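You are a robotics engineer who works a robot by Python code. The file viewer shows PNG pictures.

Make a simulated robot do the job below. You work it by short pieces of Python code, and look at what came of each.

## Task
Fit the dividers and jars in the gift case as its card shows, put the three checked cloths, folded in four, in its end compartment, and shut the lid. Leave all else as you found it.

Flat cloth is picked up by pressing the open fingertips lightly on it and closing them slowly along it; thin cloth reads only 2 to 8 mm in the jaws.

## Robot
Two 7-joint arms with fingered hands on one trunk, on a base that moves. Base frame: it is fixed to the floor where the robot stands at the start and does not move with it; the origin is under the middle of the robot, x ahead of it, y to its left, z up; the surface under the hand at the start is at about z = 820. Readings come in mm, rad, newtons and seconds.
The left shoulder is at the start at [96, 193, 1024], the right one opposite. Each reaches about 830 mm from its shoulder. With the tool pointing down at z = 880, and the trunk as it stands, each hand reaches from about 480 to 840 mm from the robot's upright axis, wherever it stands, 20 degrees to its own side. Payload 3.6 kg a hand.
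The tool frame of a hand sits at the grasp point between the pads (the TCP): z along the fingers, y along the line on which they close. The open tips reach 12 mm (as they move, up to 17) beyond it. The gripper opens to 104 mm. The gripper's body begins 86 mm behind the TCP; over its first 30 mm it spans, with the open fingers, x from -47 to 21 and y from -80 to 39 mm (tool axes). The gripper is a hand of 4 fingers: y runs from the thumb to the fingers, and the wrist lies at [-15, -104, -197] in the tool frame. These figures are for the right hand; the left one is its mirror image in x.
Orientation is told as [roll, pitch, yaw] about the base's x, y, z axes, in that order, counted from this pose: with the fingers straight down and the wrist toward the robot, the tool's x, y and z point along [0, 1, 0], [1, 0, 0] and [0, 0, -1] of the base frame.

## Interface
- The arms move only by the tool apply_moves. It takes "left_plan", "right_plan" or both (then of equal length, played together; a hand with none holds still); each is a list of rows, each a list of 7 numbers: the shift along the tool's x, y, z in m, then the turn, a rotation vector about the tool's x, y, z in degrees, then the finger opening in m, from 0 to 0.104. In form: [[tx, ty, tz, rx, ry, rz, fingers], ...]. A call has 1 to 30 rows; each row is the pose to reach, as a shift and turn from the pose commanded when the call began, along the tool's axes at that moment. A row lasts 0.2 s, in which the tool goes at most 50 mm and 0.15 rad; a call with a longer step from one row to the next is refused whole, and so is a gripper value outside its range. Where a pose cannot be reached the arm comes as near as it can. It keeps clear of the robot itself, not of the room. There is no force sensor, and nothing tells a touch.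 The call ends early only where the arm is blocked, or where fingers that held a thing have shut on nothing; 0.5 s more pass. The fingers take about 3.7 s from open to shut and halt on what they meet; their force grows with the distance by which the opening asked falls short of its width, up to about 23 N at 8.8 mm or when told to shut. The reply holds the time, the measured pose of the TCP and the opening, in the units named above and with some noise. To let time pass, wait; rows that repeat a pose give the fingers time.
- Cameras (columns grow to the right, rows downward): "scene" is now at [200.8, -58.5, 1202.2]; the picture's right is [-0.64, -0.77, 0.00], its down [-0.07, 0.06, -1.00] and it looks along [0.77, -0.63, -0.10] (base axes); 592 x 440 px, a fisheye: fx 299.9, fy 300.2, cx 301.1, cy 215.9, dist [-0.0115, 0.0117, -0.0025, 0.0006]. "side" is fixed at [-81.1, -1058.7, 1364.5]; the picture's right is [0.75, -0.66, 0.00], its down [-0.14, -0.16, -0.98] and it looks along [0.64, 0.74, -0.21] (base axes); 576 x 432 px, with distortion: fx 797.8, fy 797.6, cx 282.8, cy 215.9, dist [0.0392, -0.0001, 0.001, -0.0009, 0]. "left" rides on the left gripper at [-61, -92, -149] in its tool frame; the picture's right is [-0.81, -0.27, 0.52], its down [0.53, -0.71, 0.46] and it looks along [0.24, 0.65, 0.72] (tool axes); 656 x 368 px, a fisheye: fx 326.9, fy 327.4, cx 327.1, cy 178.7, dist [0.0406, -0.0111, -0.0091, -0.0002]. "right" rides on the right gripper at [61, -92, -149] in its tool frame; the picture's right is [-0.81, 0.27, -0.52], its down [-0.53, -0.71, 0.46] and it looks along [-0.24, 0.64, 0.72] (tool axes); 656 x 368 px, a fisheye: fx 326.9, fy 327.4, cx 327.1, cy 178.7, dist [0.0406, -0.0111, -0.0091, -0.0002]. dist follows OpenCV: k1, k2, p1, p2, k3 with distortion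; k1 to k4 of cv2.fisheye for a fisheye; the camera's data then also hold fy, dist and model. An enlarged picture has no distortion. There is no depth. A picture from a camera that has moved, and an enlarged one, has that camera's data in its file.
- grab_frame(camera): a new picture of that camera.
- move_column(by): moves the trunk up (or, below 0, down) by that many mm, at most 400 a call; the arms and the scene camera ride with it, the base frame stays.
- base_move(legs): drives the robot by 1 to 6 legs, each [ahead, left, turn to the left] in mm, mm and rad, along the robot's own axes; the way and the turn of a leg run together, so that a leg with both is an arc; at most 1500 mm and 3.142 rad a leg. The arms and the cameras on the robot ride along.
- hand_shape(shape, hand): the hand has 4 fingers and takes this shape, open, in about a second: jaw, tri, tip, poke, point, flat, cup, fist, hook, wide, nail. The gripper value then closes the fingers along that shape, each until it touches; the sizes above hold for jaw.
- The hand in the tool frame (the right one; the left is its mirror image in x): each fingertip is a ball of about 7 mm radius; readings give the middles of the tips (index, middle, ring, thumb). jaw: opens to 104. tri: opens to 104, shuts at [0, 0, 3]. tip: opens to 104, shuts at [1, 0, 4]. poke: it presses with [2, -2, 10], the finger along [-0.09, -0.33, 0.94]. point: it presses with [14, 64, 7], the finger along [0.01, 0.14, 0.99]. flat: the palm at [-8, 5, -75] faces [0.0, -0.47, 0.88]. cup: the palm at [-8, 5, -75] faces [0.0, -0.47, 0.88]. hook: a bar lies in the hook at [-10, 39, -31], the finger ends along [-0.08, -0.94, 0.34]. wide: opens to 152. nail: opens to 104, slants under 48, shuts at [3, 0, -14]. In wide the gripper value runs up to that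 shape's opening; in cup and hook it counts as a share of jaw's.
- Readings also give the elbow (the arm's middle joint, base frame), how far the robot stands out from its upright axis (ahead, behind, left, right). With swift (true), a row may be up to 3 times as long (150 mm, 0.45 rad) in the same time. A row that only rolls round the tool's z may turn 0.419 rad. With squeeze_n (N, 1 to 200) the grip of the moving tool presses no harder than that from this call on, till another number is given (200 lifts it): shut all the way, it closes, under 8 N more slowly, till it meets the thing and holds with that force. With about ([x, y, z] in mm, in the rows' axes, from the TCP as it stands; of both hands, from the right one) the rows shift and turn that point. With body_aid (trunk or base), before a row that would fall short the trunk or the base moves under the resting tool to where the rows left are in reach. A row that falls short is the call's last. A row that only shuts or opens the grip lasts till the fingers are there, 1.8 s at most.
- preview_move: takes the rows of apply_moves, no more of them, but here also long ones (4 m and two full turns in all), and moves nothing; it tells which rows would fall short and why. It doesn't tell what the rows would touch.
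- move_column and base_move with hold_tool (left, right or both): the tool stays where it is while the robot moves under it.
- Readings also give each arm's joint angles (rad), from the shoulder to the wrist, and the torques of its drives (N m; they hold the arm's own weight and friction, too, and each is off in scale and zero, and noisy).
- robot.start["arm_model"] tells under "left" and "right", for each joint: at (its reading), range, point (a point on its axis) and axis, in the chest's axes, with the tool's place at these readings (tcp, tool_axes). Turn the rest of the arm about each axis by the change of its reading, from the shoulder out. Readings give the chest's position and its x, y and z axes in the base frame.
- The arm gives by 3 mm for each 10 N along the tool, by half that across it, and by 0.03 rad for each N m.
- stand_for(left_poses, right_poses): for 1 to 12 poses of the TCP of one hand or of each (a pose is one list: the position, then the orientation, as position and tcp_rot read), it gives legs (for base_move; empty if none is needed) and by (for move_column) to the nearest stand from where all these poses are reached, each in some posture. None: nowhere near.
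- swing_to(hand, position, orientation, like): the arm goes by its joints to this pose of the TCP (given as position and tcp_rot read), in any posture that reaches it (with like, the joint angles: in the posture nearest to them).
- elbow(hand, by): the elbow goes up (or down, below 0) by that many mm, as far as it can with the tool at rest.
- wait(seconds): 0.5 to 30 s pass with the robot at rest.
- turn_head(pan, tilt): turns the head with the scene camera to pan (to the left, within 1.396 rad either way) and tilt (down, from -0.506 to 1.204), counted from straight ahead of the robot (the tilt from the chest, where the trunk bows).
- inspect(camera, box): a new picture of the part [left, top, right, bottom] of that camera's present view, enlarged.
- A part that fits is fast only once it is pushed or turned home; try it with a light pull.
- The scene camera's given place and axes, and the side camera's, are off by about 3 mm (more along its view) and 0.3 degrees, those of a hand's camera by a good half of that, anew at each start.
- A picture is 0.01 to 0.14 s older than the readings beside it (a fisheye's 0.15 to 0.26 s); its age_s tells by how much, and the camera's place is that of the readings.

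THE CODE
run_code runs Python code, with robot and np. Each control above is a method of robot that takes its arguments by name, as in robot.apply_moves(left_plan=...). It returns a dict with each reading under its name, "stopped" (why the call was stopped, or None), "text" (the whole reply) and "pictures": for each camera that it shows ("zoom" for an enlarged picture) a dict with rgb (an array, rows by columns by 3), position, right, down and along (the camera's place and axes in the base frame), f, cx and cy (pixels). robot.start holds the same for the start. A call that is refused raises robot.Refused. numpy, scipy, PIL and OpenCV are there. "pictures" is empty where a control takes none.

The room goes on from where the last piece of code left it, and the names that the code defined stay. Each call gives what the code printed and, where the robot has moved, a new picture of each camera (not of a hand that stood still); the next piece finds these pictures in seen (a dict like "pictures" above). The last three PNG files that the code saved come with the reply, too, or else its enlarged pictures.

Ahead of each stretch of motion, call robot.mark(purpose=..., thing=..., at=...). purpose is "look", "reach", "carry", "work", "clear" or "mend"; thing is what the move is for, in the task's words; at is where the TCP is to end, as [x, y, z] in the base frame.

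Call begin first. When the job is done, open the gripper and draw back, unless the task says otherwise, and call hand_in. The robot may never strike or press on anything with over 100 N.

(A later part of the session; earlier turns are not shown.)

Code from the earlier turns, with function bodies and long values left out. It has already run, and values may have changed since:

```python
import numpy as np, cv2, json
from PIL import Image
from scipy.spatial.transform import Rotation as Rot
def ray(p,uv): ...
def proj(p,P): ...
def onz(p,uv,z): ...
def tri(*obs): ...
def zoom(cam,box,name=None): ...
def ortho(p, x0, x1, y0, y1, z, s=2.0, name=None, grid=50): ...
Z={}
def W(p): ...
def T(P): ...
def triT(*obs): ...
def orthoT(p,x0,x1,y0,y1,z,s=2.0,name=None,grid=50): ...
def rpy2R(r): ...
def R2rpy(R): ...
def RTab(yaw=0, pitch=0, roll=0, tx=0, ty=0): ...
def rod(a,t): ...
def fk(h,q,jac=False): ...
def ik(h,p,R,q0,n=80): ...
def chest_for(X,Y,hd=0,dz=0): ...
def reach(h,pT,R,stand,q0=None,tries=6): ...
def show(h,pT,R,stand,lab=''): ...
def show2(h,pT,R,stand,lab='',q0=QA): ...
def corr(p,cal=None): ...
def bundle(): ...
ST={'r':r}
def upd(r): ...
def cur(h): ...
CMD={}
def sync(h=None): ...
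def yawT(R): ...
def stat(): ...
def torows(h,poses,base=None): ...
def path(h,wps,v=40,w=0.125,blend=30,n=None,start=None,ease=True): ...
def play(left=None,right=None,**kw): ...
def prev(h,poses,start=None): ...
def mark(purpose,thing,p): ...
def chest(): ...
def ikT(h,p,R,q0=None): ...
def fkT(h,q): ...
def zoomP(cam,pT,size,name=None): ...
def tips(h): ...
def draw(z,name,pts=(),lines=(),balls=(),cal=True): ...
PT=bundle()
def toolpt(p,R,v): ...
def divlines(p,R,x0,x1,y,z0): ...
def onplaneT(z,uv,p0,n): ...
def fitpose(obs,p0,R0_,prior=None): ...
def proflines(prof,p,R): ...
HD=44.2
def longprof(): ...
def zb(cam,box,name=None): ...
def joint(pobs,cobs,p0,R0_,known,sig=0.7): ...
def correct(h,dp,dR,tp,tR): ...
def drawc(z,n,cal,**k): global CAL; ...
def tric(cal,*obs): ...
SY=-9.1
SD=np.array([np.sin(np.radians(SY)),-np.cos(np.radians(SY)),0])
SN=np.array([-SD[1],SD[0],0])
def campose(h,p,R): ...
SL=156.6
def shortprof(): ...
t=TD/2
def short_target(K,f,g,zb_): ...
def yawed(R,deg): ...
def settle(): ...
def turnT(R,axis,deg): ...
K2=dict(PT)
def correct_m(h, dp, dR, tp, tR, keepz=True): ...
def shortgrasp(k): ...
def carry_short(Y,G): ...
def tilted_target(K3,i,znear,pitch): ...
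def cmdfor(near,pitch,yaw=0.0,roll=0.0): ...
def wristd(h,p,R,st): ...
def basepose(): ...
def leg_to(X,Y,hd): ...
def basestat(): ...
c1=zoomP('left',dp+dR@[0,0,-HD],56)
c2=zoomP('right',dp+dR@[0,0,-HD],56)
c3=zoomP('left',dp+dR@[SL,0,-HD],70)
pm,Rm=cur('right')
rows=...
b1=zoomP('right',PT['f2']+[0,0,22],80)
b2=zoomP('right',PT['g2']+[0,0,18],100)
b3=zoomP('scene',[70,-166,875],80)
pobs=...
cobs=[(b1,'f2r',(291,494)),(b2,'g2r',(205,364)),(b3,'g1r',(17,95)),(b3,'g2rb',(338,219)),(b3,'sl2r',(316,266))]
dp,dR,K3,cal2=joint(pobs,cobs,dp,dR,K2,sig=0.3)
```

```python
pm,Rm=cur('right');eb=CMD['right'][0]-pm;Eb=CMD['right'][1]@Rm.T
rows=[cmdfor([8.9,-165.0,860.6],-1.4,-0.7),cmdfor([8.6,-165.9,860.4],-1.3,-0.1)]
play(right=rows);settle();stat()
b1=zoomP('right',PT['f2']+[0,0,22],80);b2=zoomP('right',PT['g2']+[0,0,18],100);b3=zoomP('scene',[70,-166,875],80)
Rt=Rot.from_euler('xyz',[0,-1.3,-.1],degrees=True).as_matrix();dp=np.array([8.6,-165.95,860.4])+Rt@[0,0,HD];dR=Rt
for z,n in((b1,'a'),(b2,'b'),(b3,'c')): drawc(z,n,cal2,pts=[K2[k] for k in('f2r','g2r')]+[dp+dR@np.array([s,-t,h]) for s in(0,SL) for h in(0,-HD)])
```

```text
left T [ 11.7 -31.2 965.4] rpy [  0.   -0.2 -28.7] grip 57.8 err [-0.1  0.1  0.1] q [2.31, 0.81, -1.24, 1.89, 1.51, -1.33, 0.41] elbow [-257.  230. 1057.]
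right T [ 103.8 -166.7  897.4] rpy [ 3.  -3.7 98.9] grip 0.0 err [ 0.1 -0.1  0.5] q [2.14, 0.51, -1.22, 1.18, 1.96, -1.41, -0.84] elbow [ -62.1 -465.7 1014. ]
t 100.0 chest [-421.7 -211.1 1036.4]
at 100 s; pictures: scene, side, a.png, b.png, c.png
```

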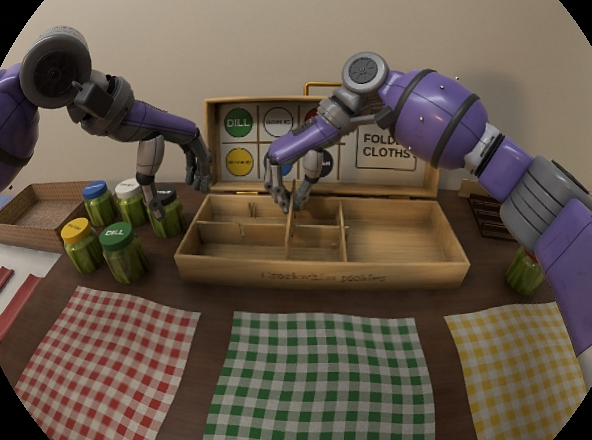

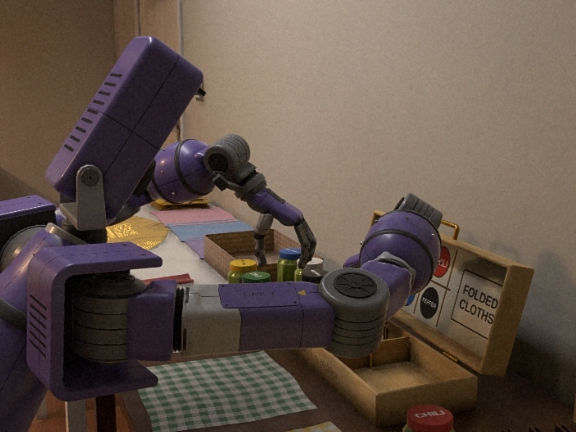

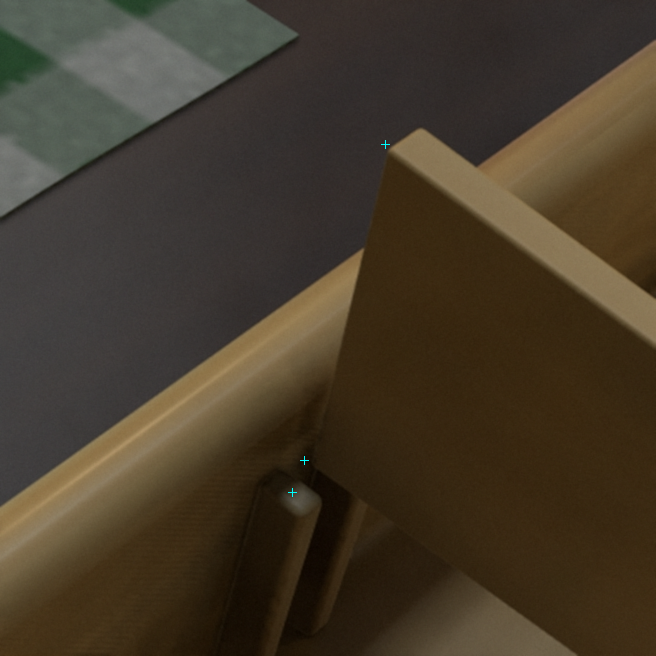

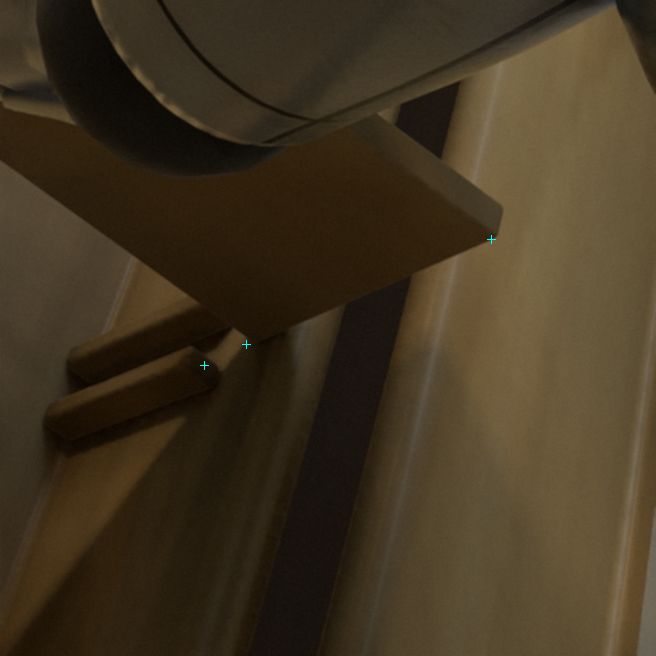

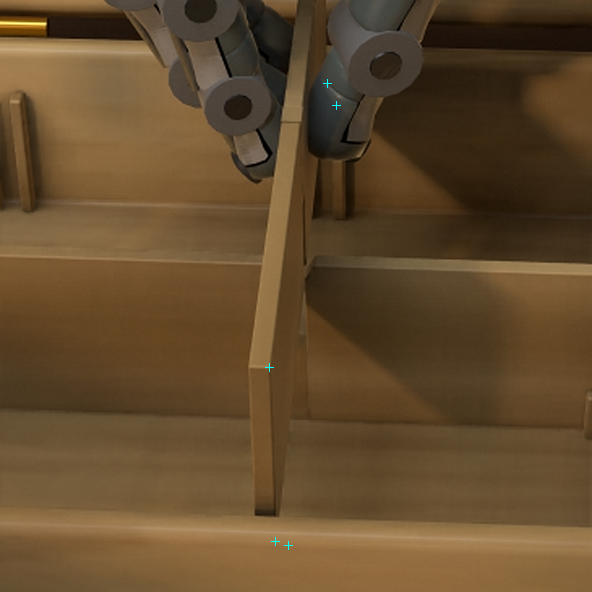

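```python
pc,Rc,_=CMD['right']
mark('carry','second short divider',pc-[0,0,38])
play(right=[(pc+[-0.3,0.1,-1.5],Rc,0),(pc+[-0.4,0.2,-4],Rc,0),(pc+[-0.3,0.2,-7],turnT(Rc,'y',0.4),0),(pc+[-0.2,0.2,-11],turnT(Rc,'y',0.8),0)]);settle();stat()
b1=zoomP('right',PT['f2']+[0,0,15],80);b2=zoomP('right',PT['g2']+[0,0,12],100)
for z,n in((b1,'a'),(b2,'b')): draw(z,n)
```

```text
left T [ 11.3 -31.2 965.7] rpy [  0.   -0.2 -28.7] grip 57.8 err [-0.5  0.   0.4] q [2.31, 0.81, -1.24, 1.89, 1.51, -1.33, 0.41] elbow [-257.  230. 1057.]
right T [ 102.5 -166.4  887.2] rpy [ 3.9 -3.8 98.9] grip 0.0 err [-1.1  0.1  1.3] q [2.13, 0.51, -1.24, 1.17, 1.98, -1.4, -0.86] elbow [ -62.1 -465.7 1012. ]
t 101.7 chest [-422.3 -211.1 1036.2]
at 102 s; pictures: scene, right, side, a.png, b.png
```

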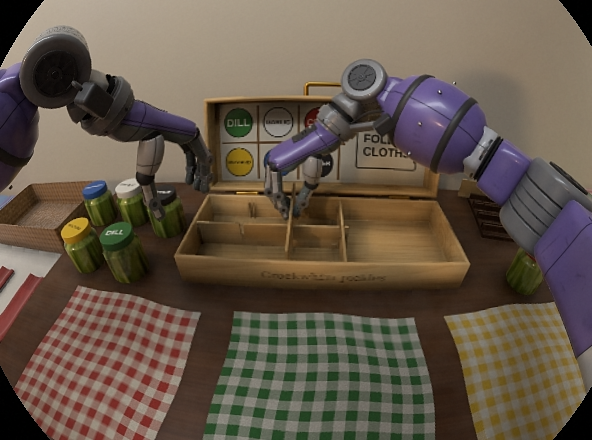

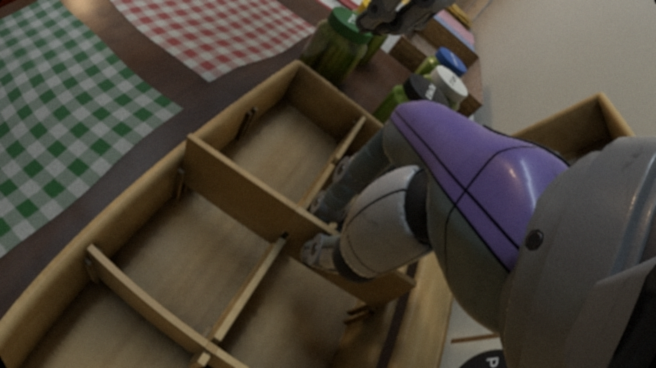

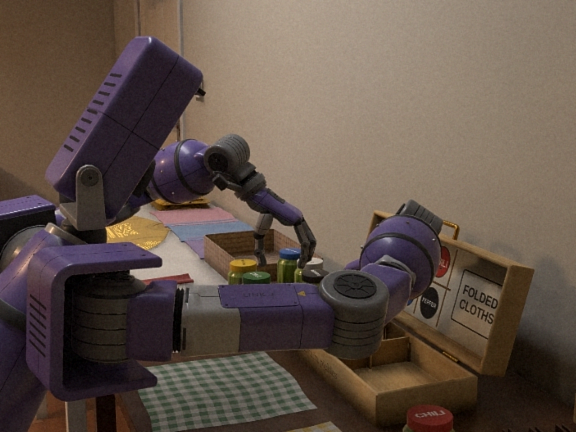

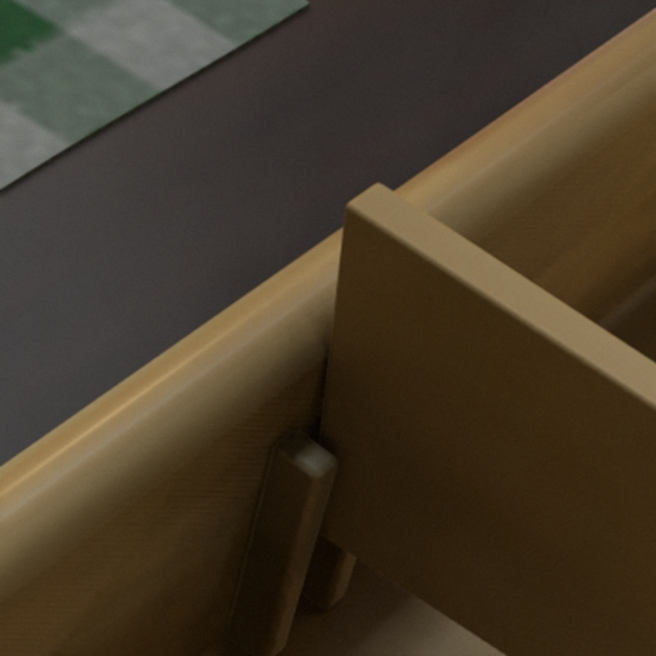

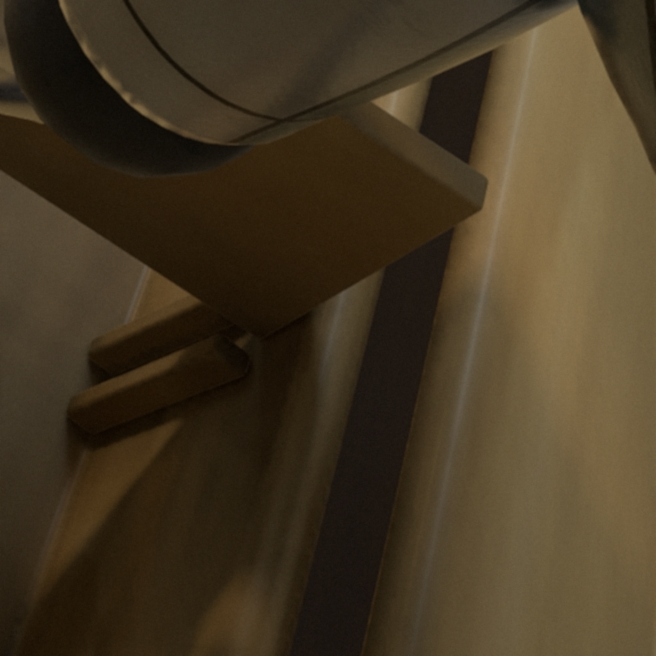

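```python
b3=zoomP('scene',[70,-166,872],80);draw(b3,'a')
pobs=[(b1,(0,-t,0),(346,206)),(b1,(0,t,0),(379,182)),(b2,(SL,-t,0),(483,207)),(b2,(SL,t,0),(487,179)),(b2,(SL,-t,-HD),(265,339))]
cobs=[(b1,'f2r',(306,452)),(b2,'g2r',(233,352))]
dp,dR,K3,cal2=joint(pobs,cobs,dp-[0,0,15],dR,K2,sig=0.3)
for s in(0,SL): print(s,dp+dR@np.array([s,0,-HD]),dp+dR@np.array([s,0,0]))
```

```text
resid [1.9 2.  1.3 1.6 0.2 0.1 0.1]
right [0.52, 0.33, 0.1, -0.04, 0.08, -0.06]
{'f2r': [9.6, -170.0, 858.6], 'g2r': [163.7, -170.3, 858.3]}
pos [   4.9 -163.8  885.2] rpy [0.91, -7.13, -1.11]
0 [  10.4 -163.2  841.4] [   4.9 -163.8  885.2]
156.6 [ 165.8 -166.2  860.8] [ 160.3 -166.8  904.7]
at 102 s; pictures: a.png
```

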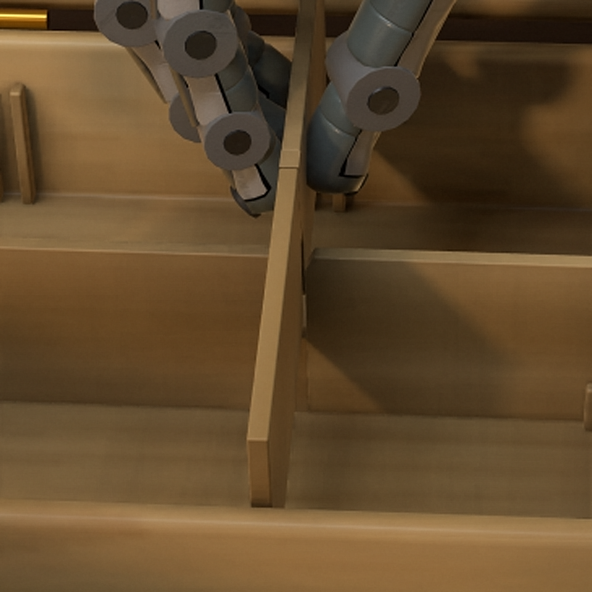

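```python
pc,Rc,_=CMD['right']
mark('work','second short divider',pc-[0,0,27])
play(right=[(pc+[-1.6,0,0.5],turnT(Rc,'y',1),0),(pc+[-1.8,0,-2],turnT(Rc,'y',2.2),0),(pc+[-1.2,0,-5],turnT(Rc,'y',3.4),0),(pc+[-0.4,0,-8],turnT(Rc,'y',4.5),0)]);settle();stat()
b2=zoomP('right',PT['g2']+[0,0,12],100);b4=zoomP('left',[80,-166,865],170)
for z,n in((b2,'a'),(b4,'b')): draw(z,n)
```

```text
left T [ 10.9 -31.5 965.7] rpy [  0.   -0.2 -28.7] grip 57.8 err [-0.9 -0.2  0.4] q [2.31, 0.81, -1.24, 1.89, 1.51, -1.33, 0.41] elbow [-257.  230. 1057.]
right T [ 102.4 -166.6  884.2] rpy [ 8.2 -4.9 98.5] grip 0.0 err [-0.7 -0.2  6.3] q [2.12, 0.48, -1.23, 1.07, 2.02, -1.45, -0.88] elbow [ -59.7 -454.3 1009. ]
t 103.3 chest [-422.6 -211.3 1036.3]
at 103 s; pictures: scene, right, side, a.png, b.png
```

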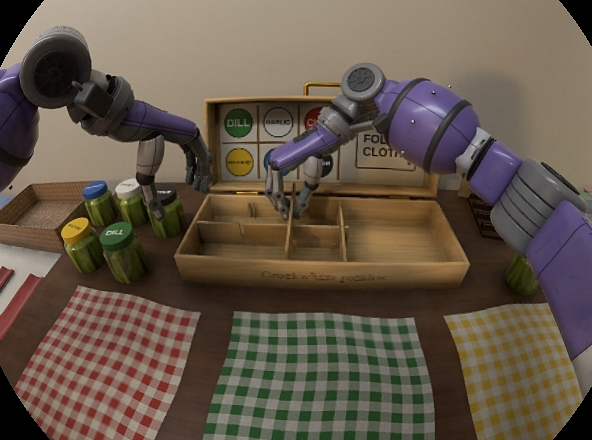

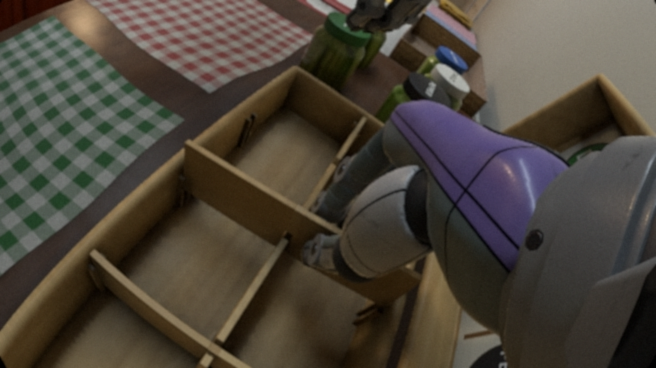

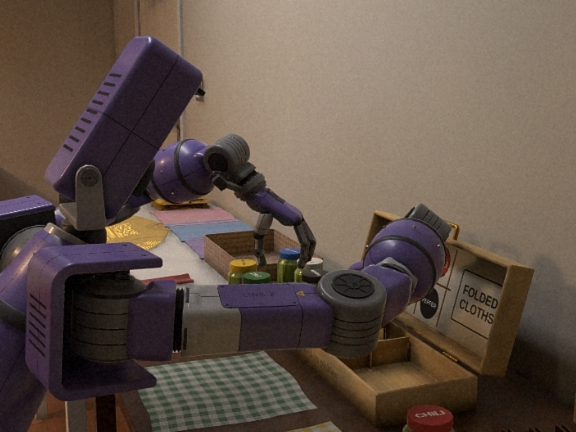

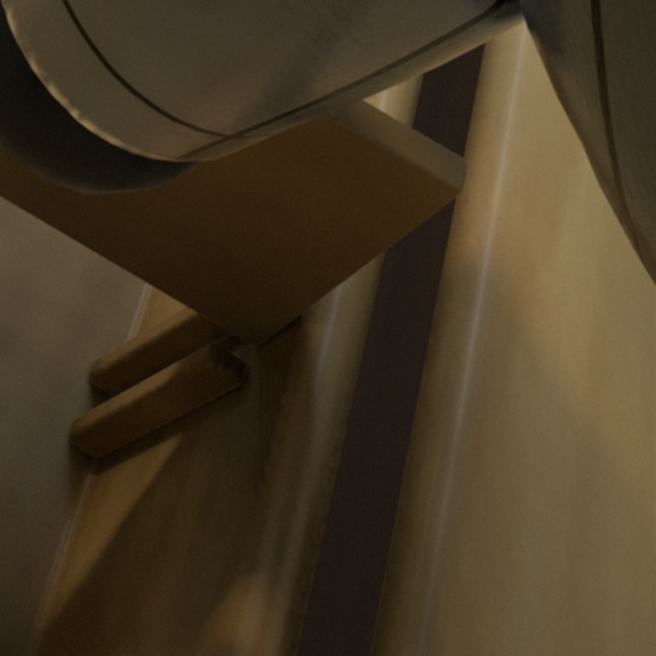

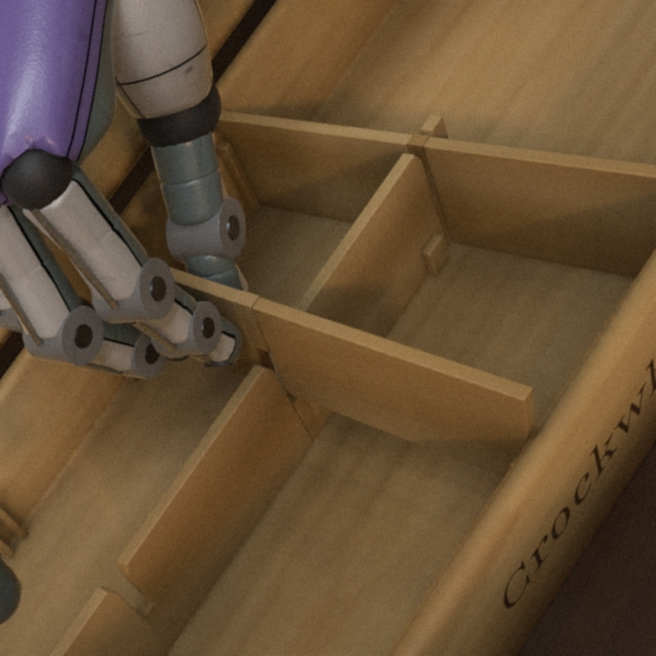

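```python
pc,Rc,_=CMD['right']
mark('mend','second short divider',[103,-167,890])
play(right=[([102.6,-166.5,883.5],Rc,0),([102.8,-166.6,887],turnT(Rc,'y',1),0),([103,-167.0,890],turnT(Rc,'y',2),0),([103,-167.3,890.5],turnT(Rc,'y',2.3),0)]);settle();stat()
b1=zoomP('right',PT['f2']+[0,0,18],90);b2=zoomP('right',PT['g2']+[0,0,18],100);b3=zoomP('scene',[70,-166,875],80)
for z,n in((b1,'a'),(b2,'b'),(b3,'c')): draw(z,n)
```

```text
left T [ 11.7 -31.3 965.4] rpy [  0.   -0.2 -28.7] grip 57.8 err [-0.1 -0.   0.1] q [2.31, 0.81, -1.24, 1.89, 1.51, -1.33, 0.41] elbow [-257.  230. 1057.]
right T [ 102.8 -167.   890.4] rpy [10.8 -4.9 98.3] grip 0.0 err [-0.2  0.3 -0.1] q [2.14, 0.44, -1.23, 1.01, 2.04, -1.5, -0.87] elbow [ -57.6 -445.1 1013. ]
t 104.9 chest [-421.7 -211.1 1036.2]
at 105 s; pictures: scene, right, side, a.png, b.png, c.png
```

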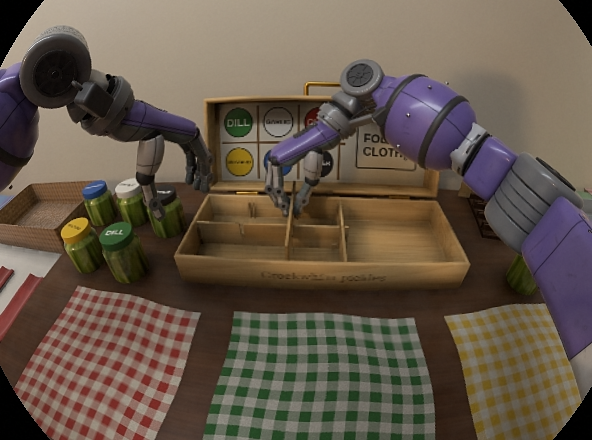

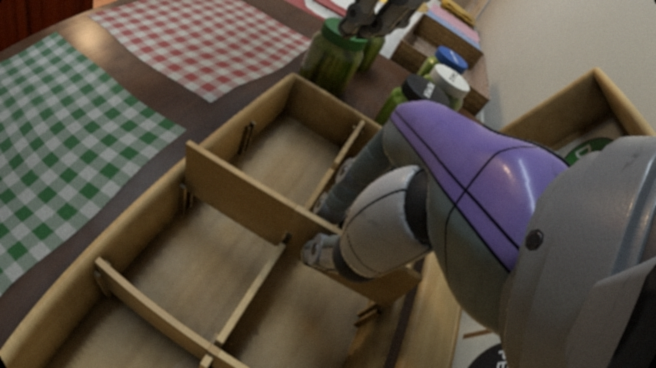

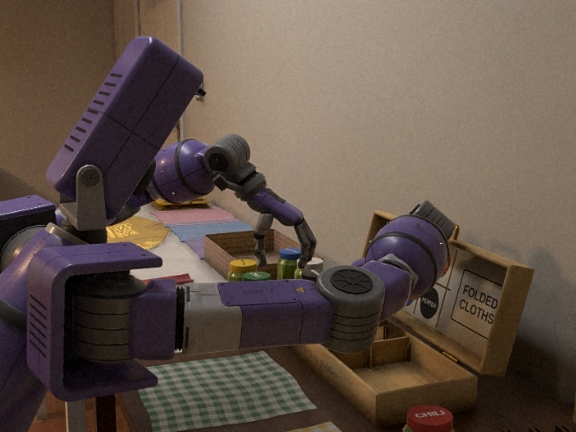

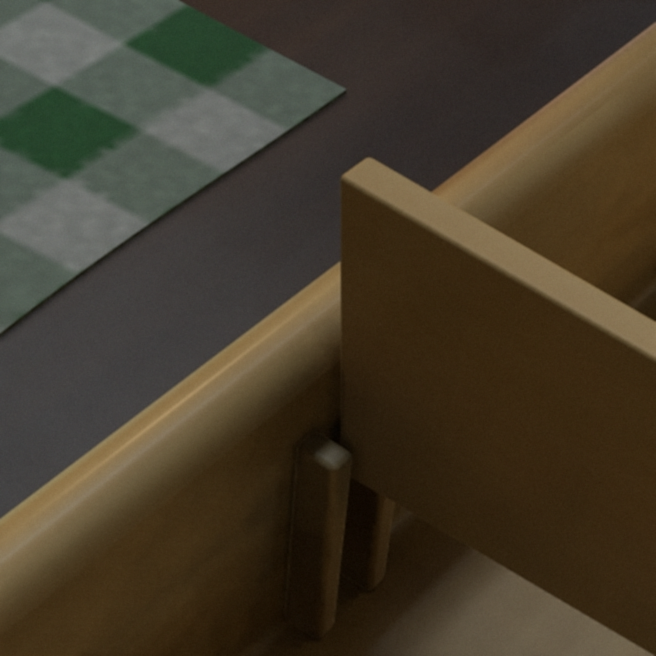

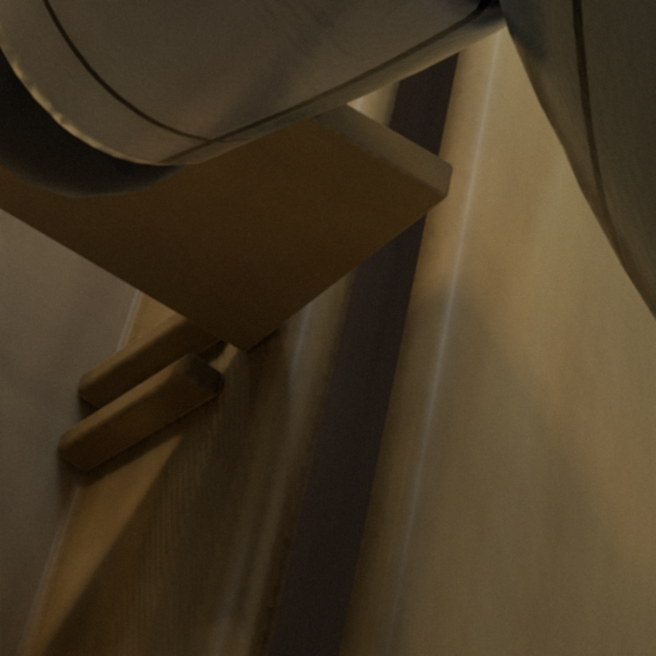

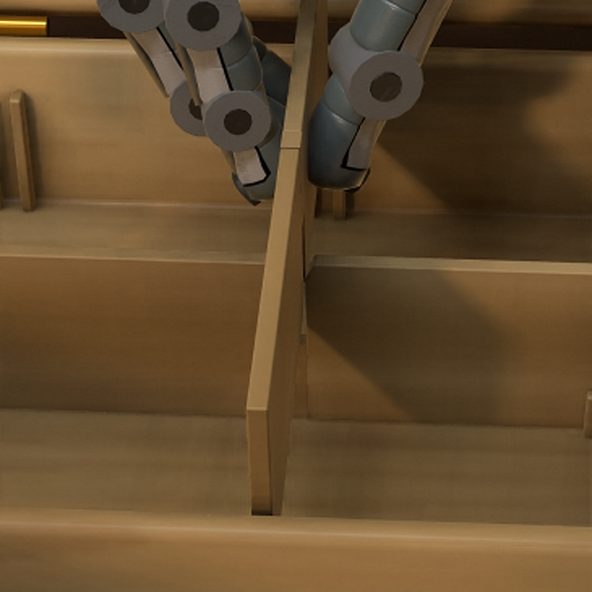

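```python
pobs=[(b1,(0,-t,0),(342,177)),(b1,(0,t,0),(369,157)),
 (b2,(SL,-t,0),(447,194)),(b2,(SL,t,0),(451,167)),(b2,(SL,-t,-HD),(247,352)),
 (b3,(0,t,0),(247,408)),(b3,(0,-t,0),(268,408)),(b3,(SL/2-2.5,-t,0),(299,148))]
cobs=[(b1,'f2r',(325,449)),(b2,'g2r',(207,370)),(b3,'g1r',(17,95)),(b3,'g2rb',(338,219)),(b3,'sl2r',(316,266))]
dp,dR,K3,cal2=joint(pobs,cobs,dp,dR,K2,sig=0.3)
for s in(0,SL): print(s,dp+dR@np.array([s,0,-HD]),dp+dR@np.array([s,0,0]))
c2=zoomP('right',PT['g2']+[0,0,3],56)
Image.fromarray(np.clip(c2['rgb']*2.5,0,255).astype(np.uint8)).save('a.png')
c3=zoomP('left',PT['g2']+[0,0,3],56);Image.fromarray(np.clip(c3['rgb']*1.6,0,255).astype(np.uint8)).save('b.png')
```

```text
resid [0.3 1.  1.2 2.3 2.5 0.2 1.7 0.4 0.8 0.4 1.8 1.2 2.3]
right [0.78, 0.78, -0.35, 0.0, 0.07, -0.03]
scene [-0.54, -0.27, 0.24, 0.0, -0.0, -0.0]
{'f2r': [9.5, -170.2, 858.5], 'g1r': [163.3, -90.7, 858.6], 'g2r': [163.8, -170.3, 858.4], 'g2rb': [161.6, -170.4, 824.3], 'sl2r': [84.7, -171.0, 868.4]}
pos [   6.4 -165.4  895.4] rpy [0.15, -4.17, -0.42]
0 [   9.6 -165.3  851.3] [   6.4 -165.4  895.4]
156.6 [ 165.8 -166.5  862.7] [ 162.6 -166.6  906.8]
at 105 s; pictures: a.png, b.png
```

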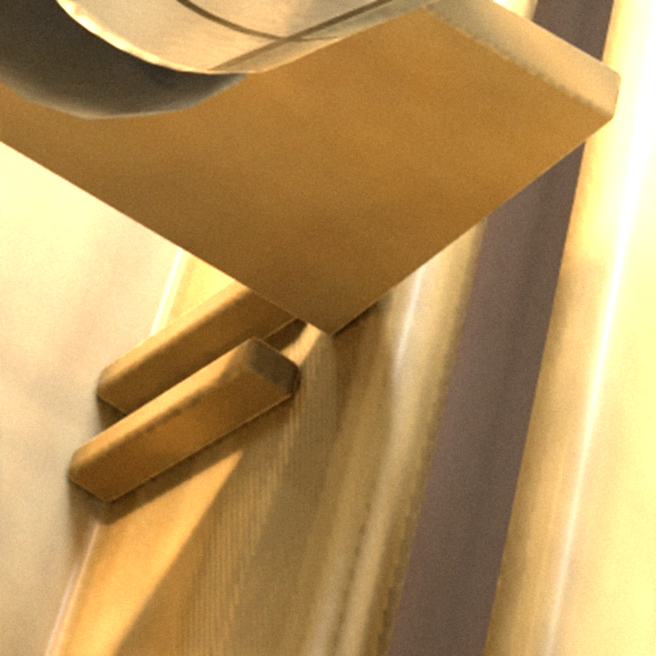

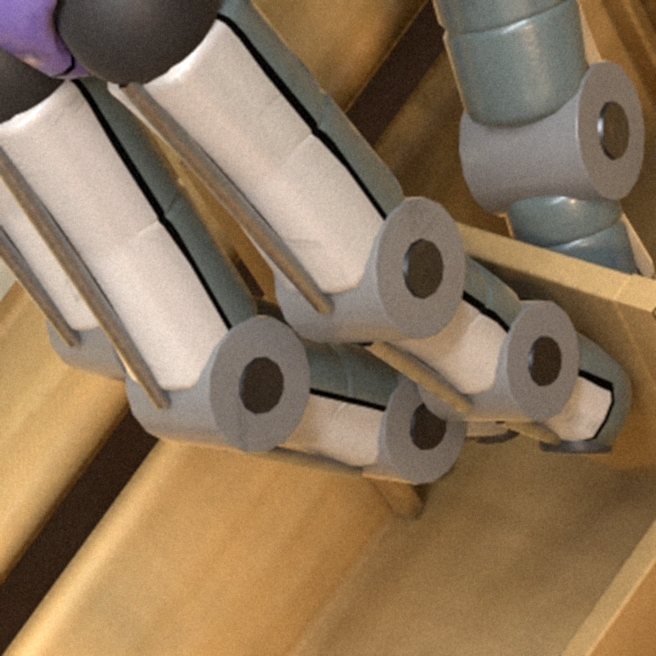

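```python
pc,Rc,_=CMD['right']
rows=[([102.2,-167.4,889.8],turnT(Rc,'y',0.6),0),([102.4,-167.4,888],turnT(Rc,'y',1.6),0),([102.8,-167.4,886],turnT(Rc,'y',2.6),0),([103.2,-167.3,883.5],turnT(Rc,'y',3.4),0),([103.5,-167.2,881],turnT(Rc,'y',3.6),0)]
play(right=[(np.array(p),R,g) for p,R,g in rows]);settle();stat()
b2=zoomP('right',PT['g2']+[0,0,12],100);b4=zoomP('left',[80,-166,865],170)
for z,n in((b2,'a'),(b4,'b')): draw(z,n)
```

```text
left T [ 11.8 -31.2 965.4] rpy [  0.   -0.2 -28.7] grip 57.8 err [-0.   0.1  0.1] q [2.31, 0.81, -1.24, 1.89, 1.51, -1.33, 0.41] elbow [-257.  230. 1057.]
right T [ 103.1 -167.2  880.9] rpy [14.4 -5.3 98.1] grip 0.0 err [-0.4 -0.  -0.1] q [2.12, 0.41, -1.22, 0.92, 2.06, -1.55, -0.9] elbow [ -56.6 -433.  1009. ]
t 106.7 chest [-421.7 -211.1 1036.2]
at 107 s; pictures: scene, right, side, a.png, b.png
```

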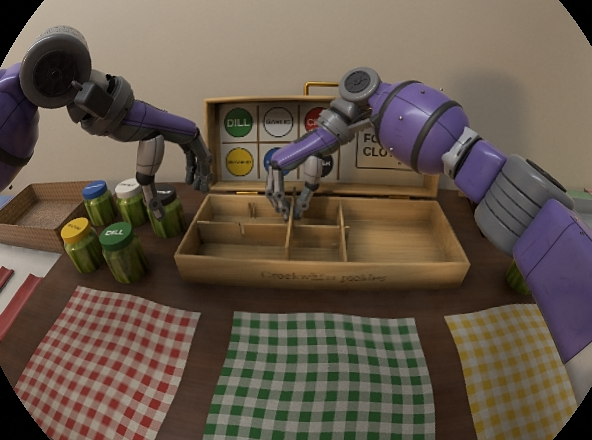

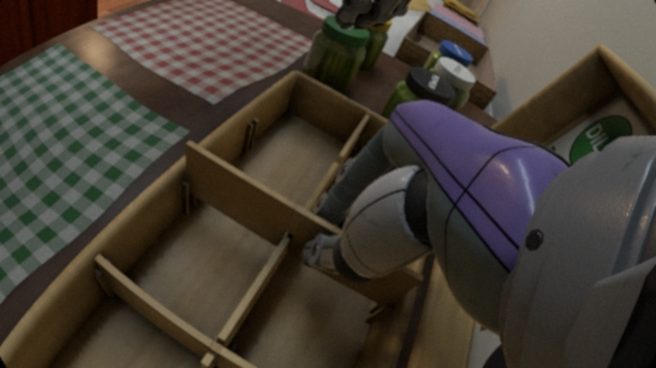

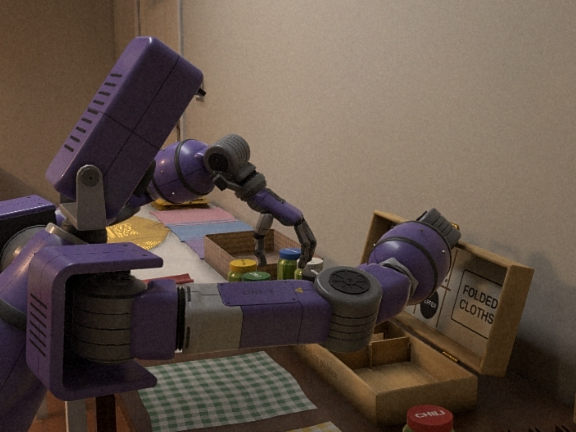

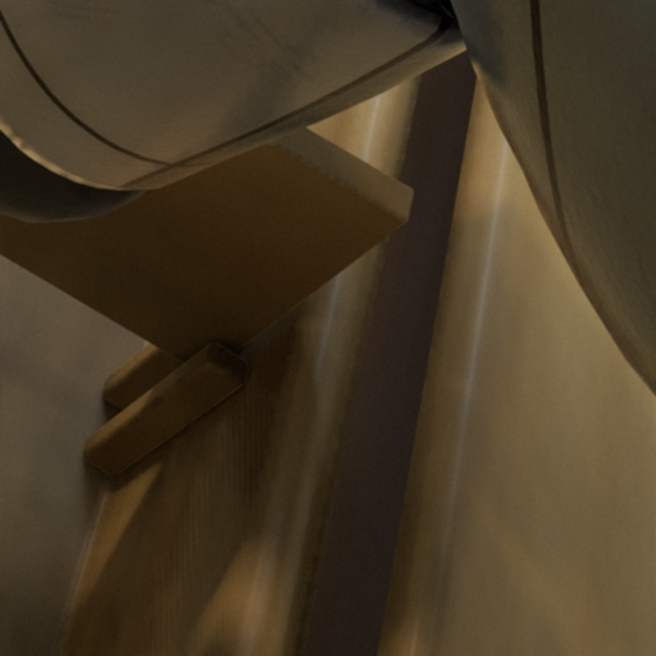

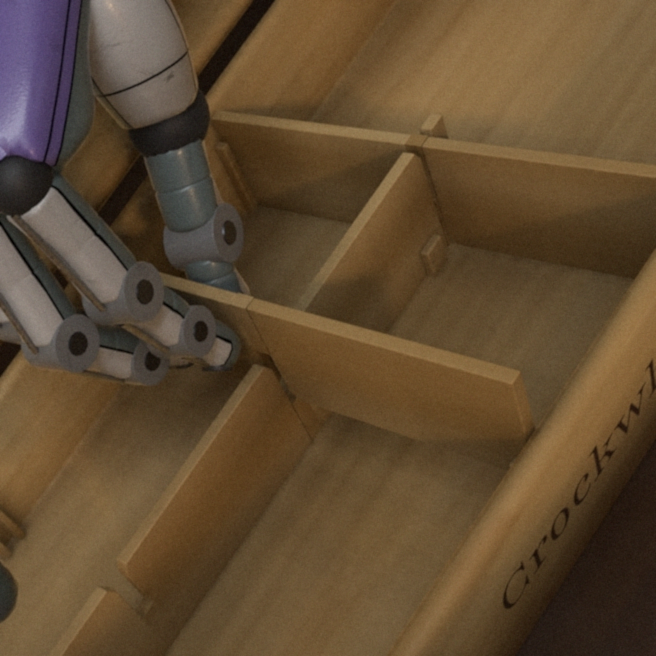

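```python
pc,Rc,_=CMD['right']
p2=pc+[0.4,0.2,-24.5]
mark('work','second short divider',p2)
play(right=path('right',[(p2,Rc,0)],v=5));settle();stat()
b3=zoomP('scene',[80,-166,860],110);b4=zoomP('left',[80,-166,860],170)
for z,n in((b3,'a'),(b4,'b')): draw(z,n)
```

```text
left T [ 11.4 -31.2 965.6] rpy [  0.   -0.2 -28.7] grip 57.8 err [-0.4  0.1  0.3] q [2.31, 0.81, -1.24, 1.89, 1.51, -1.33, 0.41] elbow [-257.  230. 1057.]
right T [ 103.7 -166.9  857.2] rpy [14.4 -5.3 98.1] grip 0.0 err [-0.2  0.1  0.7] q [2.08, 0.4, -1.22, 0.92, 2.04, -1.52, -0.93] elbow [ -57.5 -433.4  996. ]
t 109.0 chest [-422.2 -211.  1036.2]
at 109 s; pictures: scene, right, side, a.png, b.png
```

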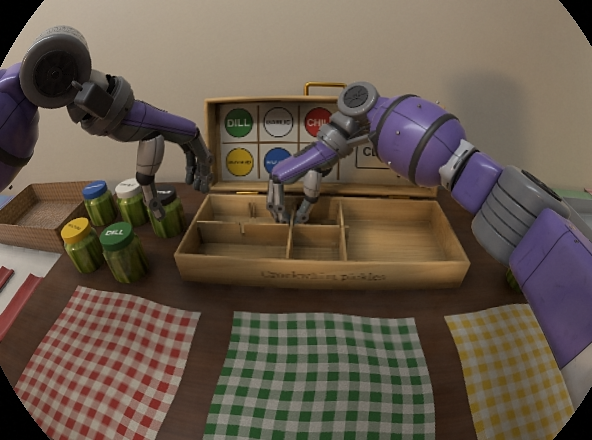

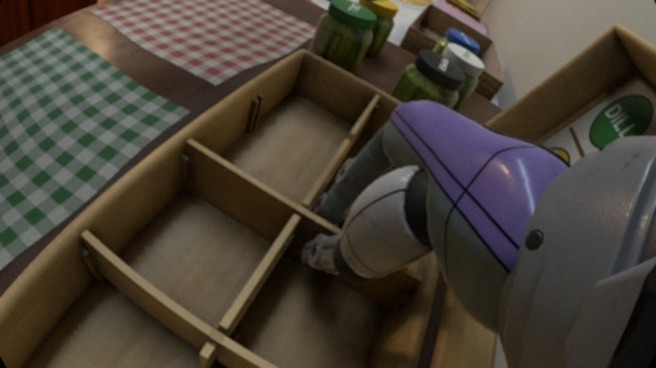

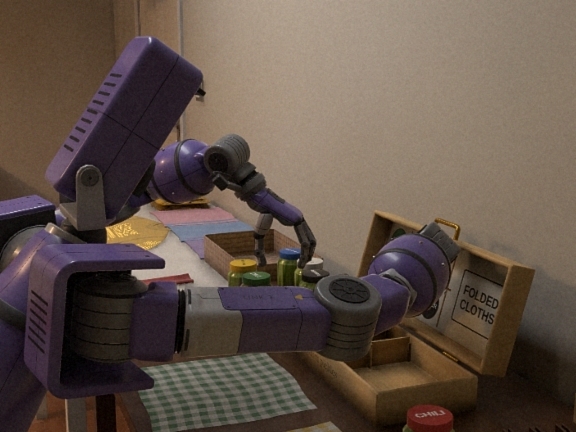

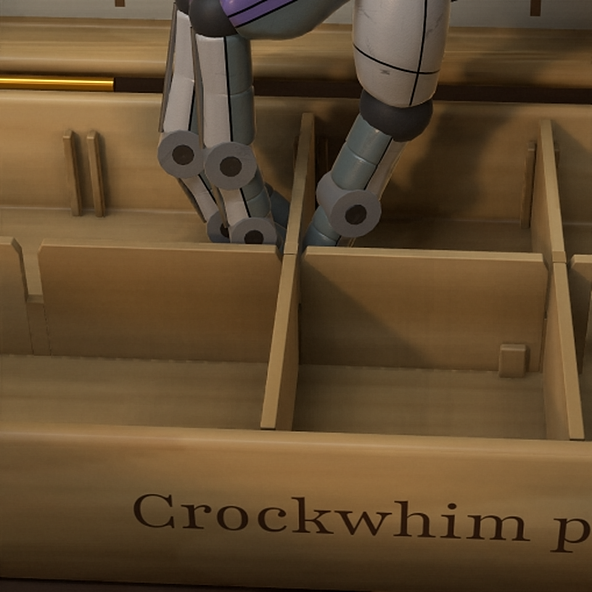

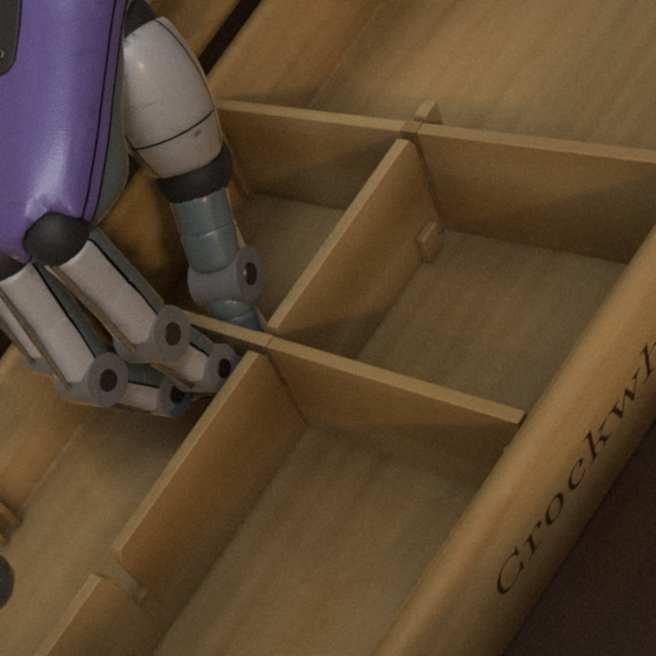

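```python
print('table back right corner',T(onz(corr(Z['u1']),(385,229),817.5)),T(onz(corr(Z['u3']),(577,128),817.5)))
pc,Rc,_=CMD['right']
mark('clear','second short divider',pc+[0,0,50])
play(right=[(pc+[0,0,1],Rc,19)])
RG=RTab(SY+6,tx=-4)
def shortgrasp(k):
    p=PT['s%dL'%k]+SD*101.5+SN*(1.75+1.0);p[2]=860.0;return p
G3=shortgrasp(3);print(G3,ikT('right',G3,RG))
pr=path('right',[(pc+[5,0,42],Rc,19,20),([105,-470,945],RTab(45),19),(G3+[-30,30,58],RG,19),(G3+[0,0,27],RG,19,25),(G3,RG,19,12)])
pl=path('left',[([5,100,965],RTab(0),70)],v=25,w=0.08)
mark('reach','third short divider',G3)
play(left=pl,right=pr)
r=play(right=[(G3,RG,0)],squeeze_n=12)
stat();print(r['right_fingertips'])
```

```text
table back right corner [ 308.9 -741.1  817.5] [ 314.7 -740.   817.5]
[ 247.5 -631.2  860. ] (array([ 2.1,  1.1, -1.3,  1. ,  1.3, -1. ,  0.1]), np.float64(0.07071911042035857), array([-158.6, -630. , 1016.5]))
left T [  4.5  99.7 964.6] rpy [-0.3 -0.1 -0.1] grip 68.7 err [-0.5 -0.3 -0.4] q [2.31, 1.04, -1.24, 1.91, 1.36, -1.43, 0.66] elbow [-320.8  267.  1051. ]
right T [ 247.9 -631.4  859.9] rpy [-0.1 -4.  -3. ] grip 0.0 err [ 0.5 -0.3 -0.1] q [2.12, 1.13, -1.31, 1.01, 1.35, -0.98, 0.14] elbow [-158.3 -629.7 1017. ]
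t 116.3 chest [-421.8 -211.1 1036.6]
[[5.6, 6.0, 4.3], [-11.4, 5.4, 4.0], [-28.0, 2.2, 1.7], [-0.2, -8.1, 2.9]]
at 116 s; pictures: scene, right, left, side
```

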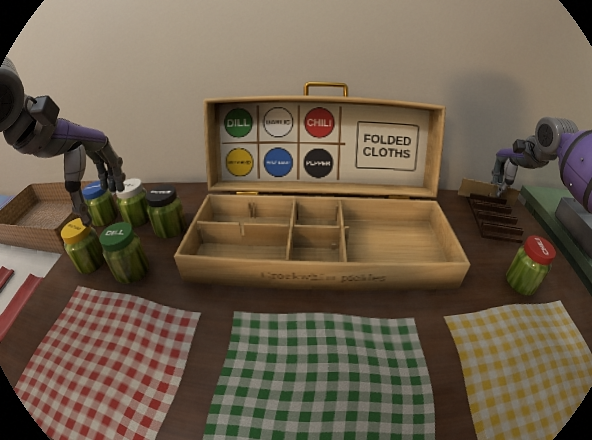

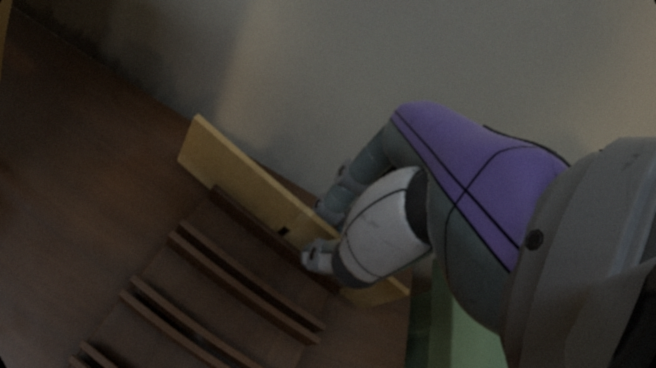

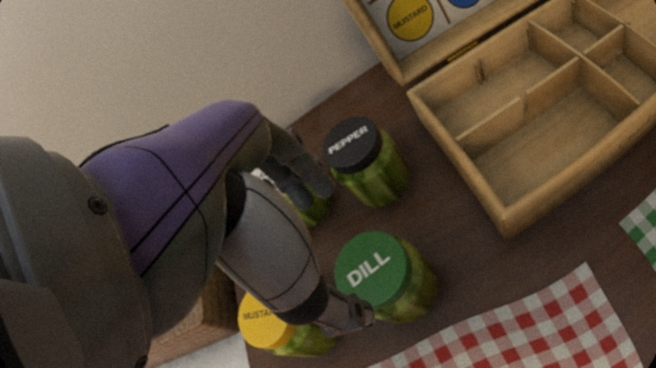

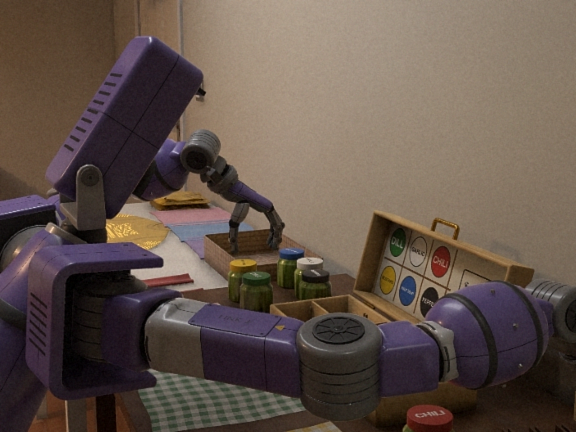

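```python
JS=zb('scene',[50,170,200,295]);JL=zb('left',[230,100,450,368]);JC=zb('scene',[490,225,570,305])
RP=turnT(RTab(96,tx=-4),'y',-2)
H3=np.array([108.5,-85.3,912.])
pr=path('right',[(G3+[0,0,30],RG,0,14),(G3+[-30,5,72],RG,0,30),([150,-585,945],RTab(12,tx=-4),0),([105,-480,950],RTab(45,tx=-4),0),([105,-150,932],RTab(93,tx=-4),0),(H3,RP,0,25)])
q=None
for p,R,g in pr[::5]+pr[-1:]:
    q,e,el=ikT('right',p,R,q)
print(e,q.round(2).tolist(),el,len(pr))
assert e<1 and q[3]>0.45
mark('carry','third short divider',H3)
play(right=pr);settle();stat();print(ST['r']['right_fingertips'])
b1=zoomP('right',PT['f1']+[0,0,28],100);b2=zoomP('right',PT['g1']+[0,0,25],120);b3=zoomP('scene',[70,-86,880],80)
for z,n in((b1,'a'),(b2,'b'),(b3,'c')): draw(z,n)
```

```text
0.023343679541354113 [2.21, 0.35, -1.28, 1.12, 1.88, -1.27, -0.74] [ -54.6 -413.4 1031.9] 23
left T [  4.6  99.8 964.9] rpy [-0.3 -0.1 -0.1] grip 68.7 err [-0.4 -0.2 -0.1] q [2.33, 1.05, -1.27, 1.91, 1.37, -1.42, 0.66] elbow [-322.   267.6 1055. ]
right T [108.6 -85.2 911.7] rpy [-1.9 -3.9 96. ] grip 0.0 err [ 0.1  0.1 -0.3] q [2.21, 0.35, -1.28, 1.12, 1.89, -1.26, -0.74] elbow [ -54.6 -414.3 1032. ]
t 121.8 chest [-421.7 -211.1 1036.4]
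[[6.5, 6.0, 3.1], [-11.4, 3.5, 3.7], [-27.4, 1.1, 0.6], [-0.3, -9.3, 2.9]]
at 122 s; pictures: scene, right, side, a.png, b.png, c.png
```

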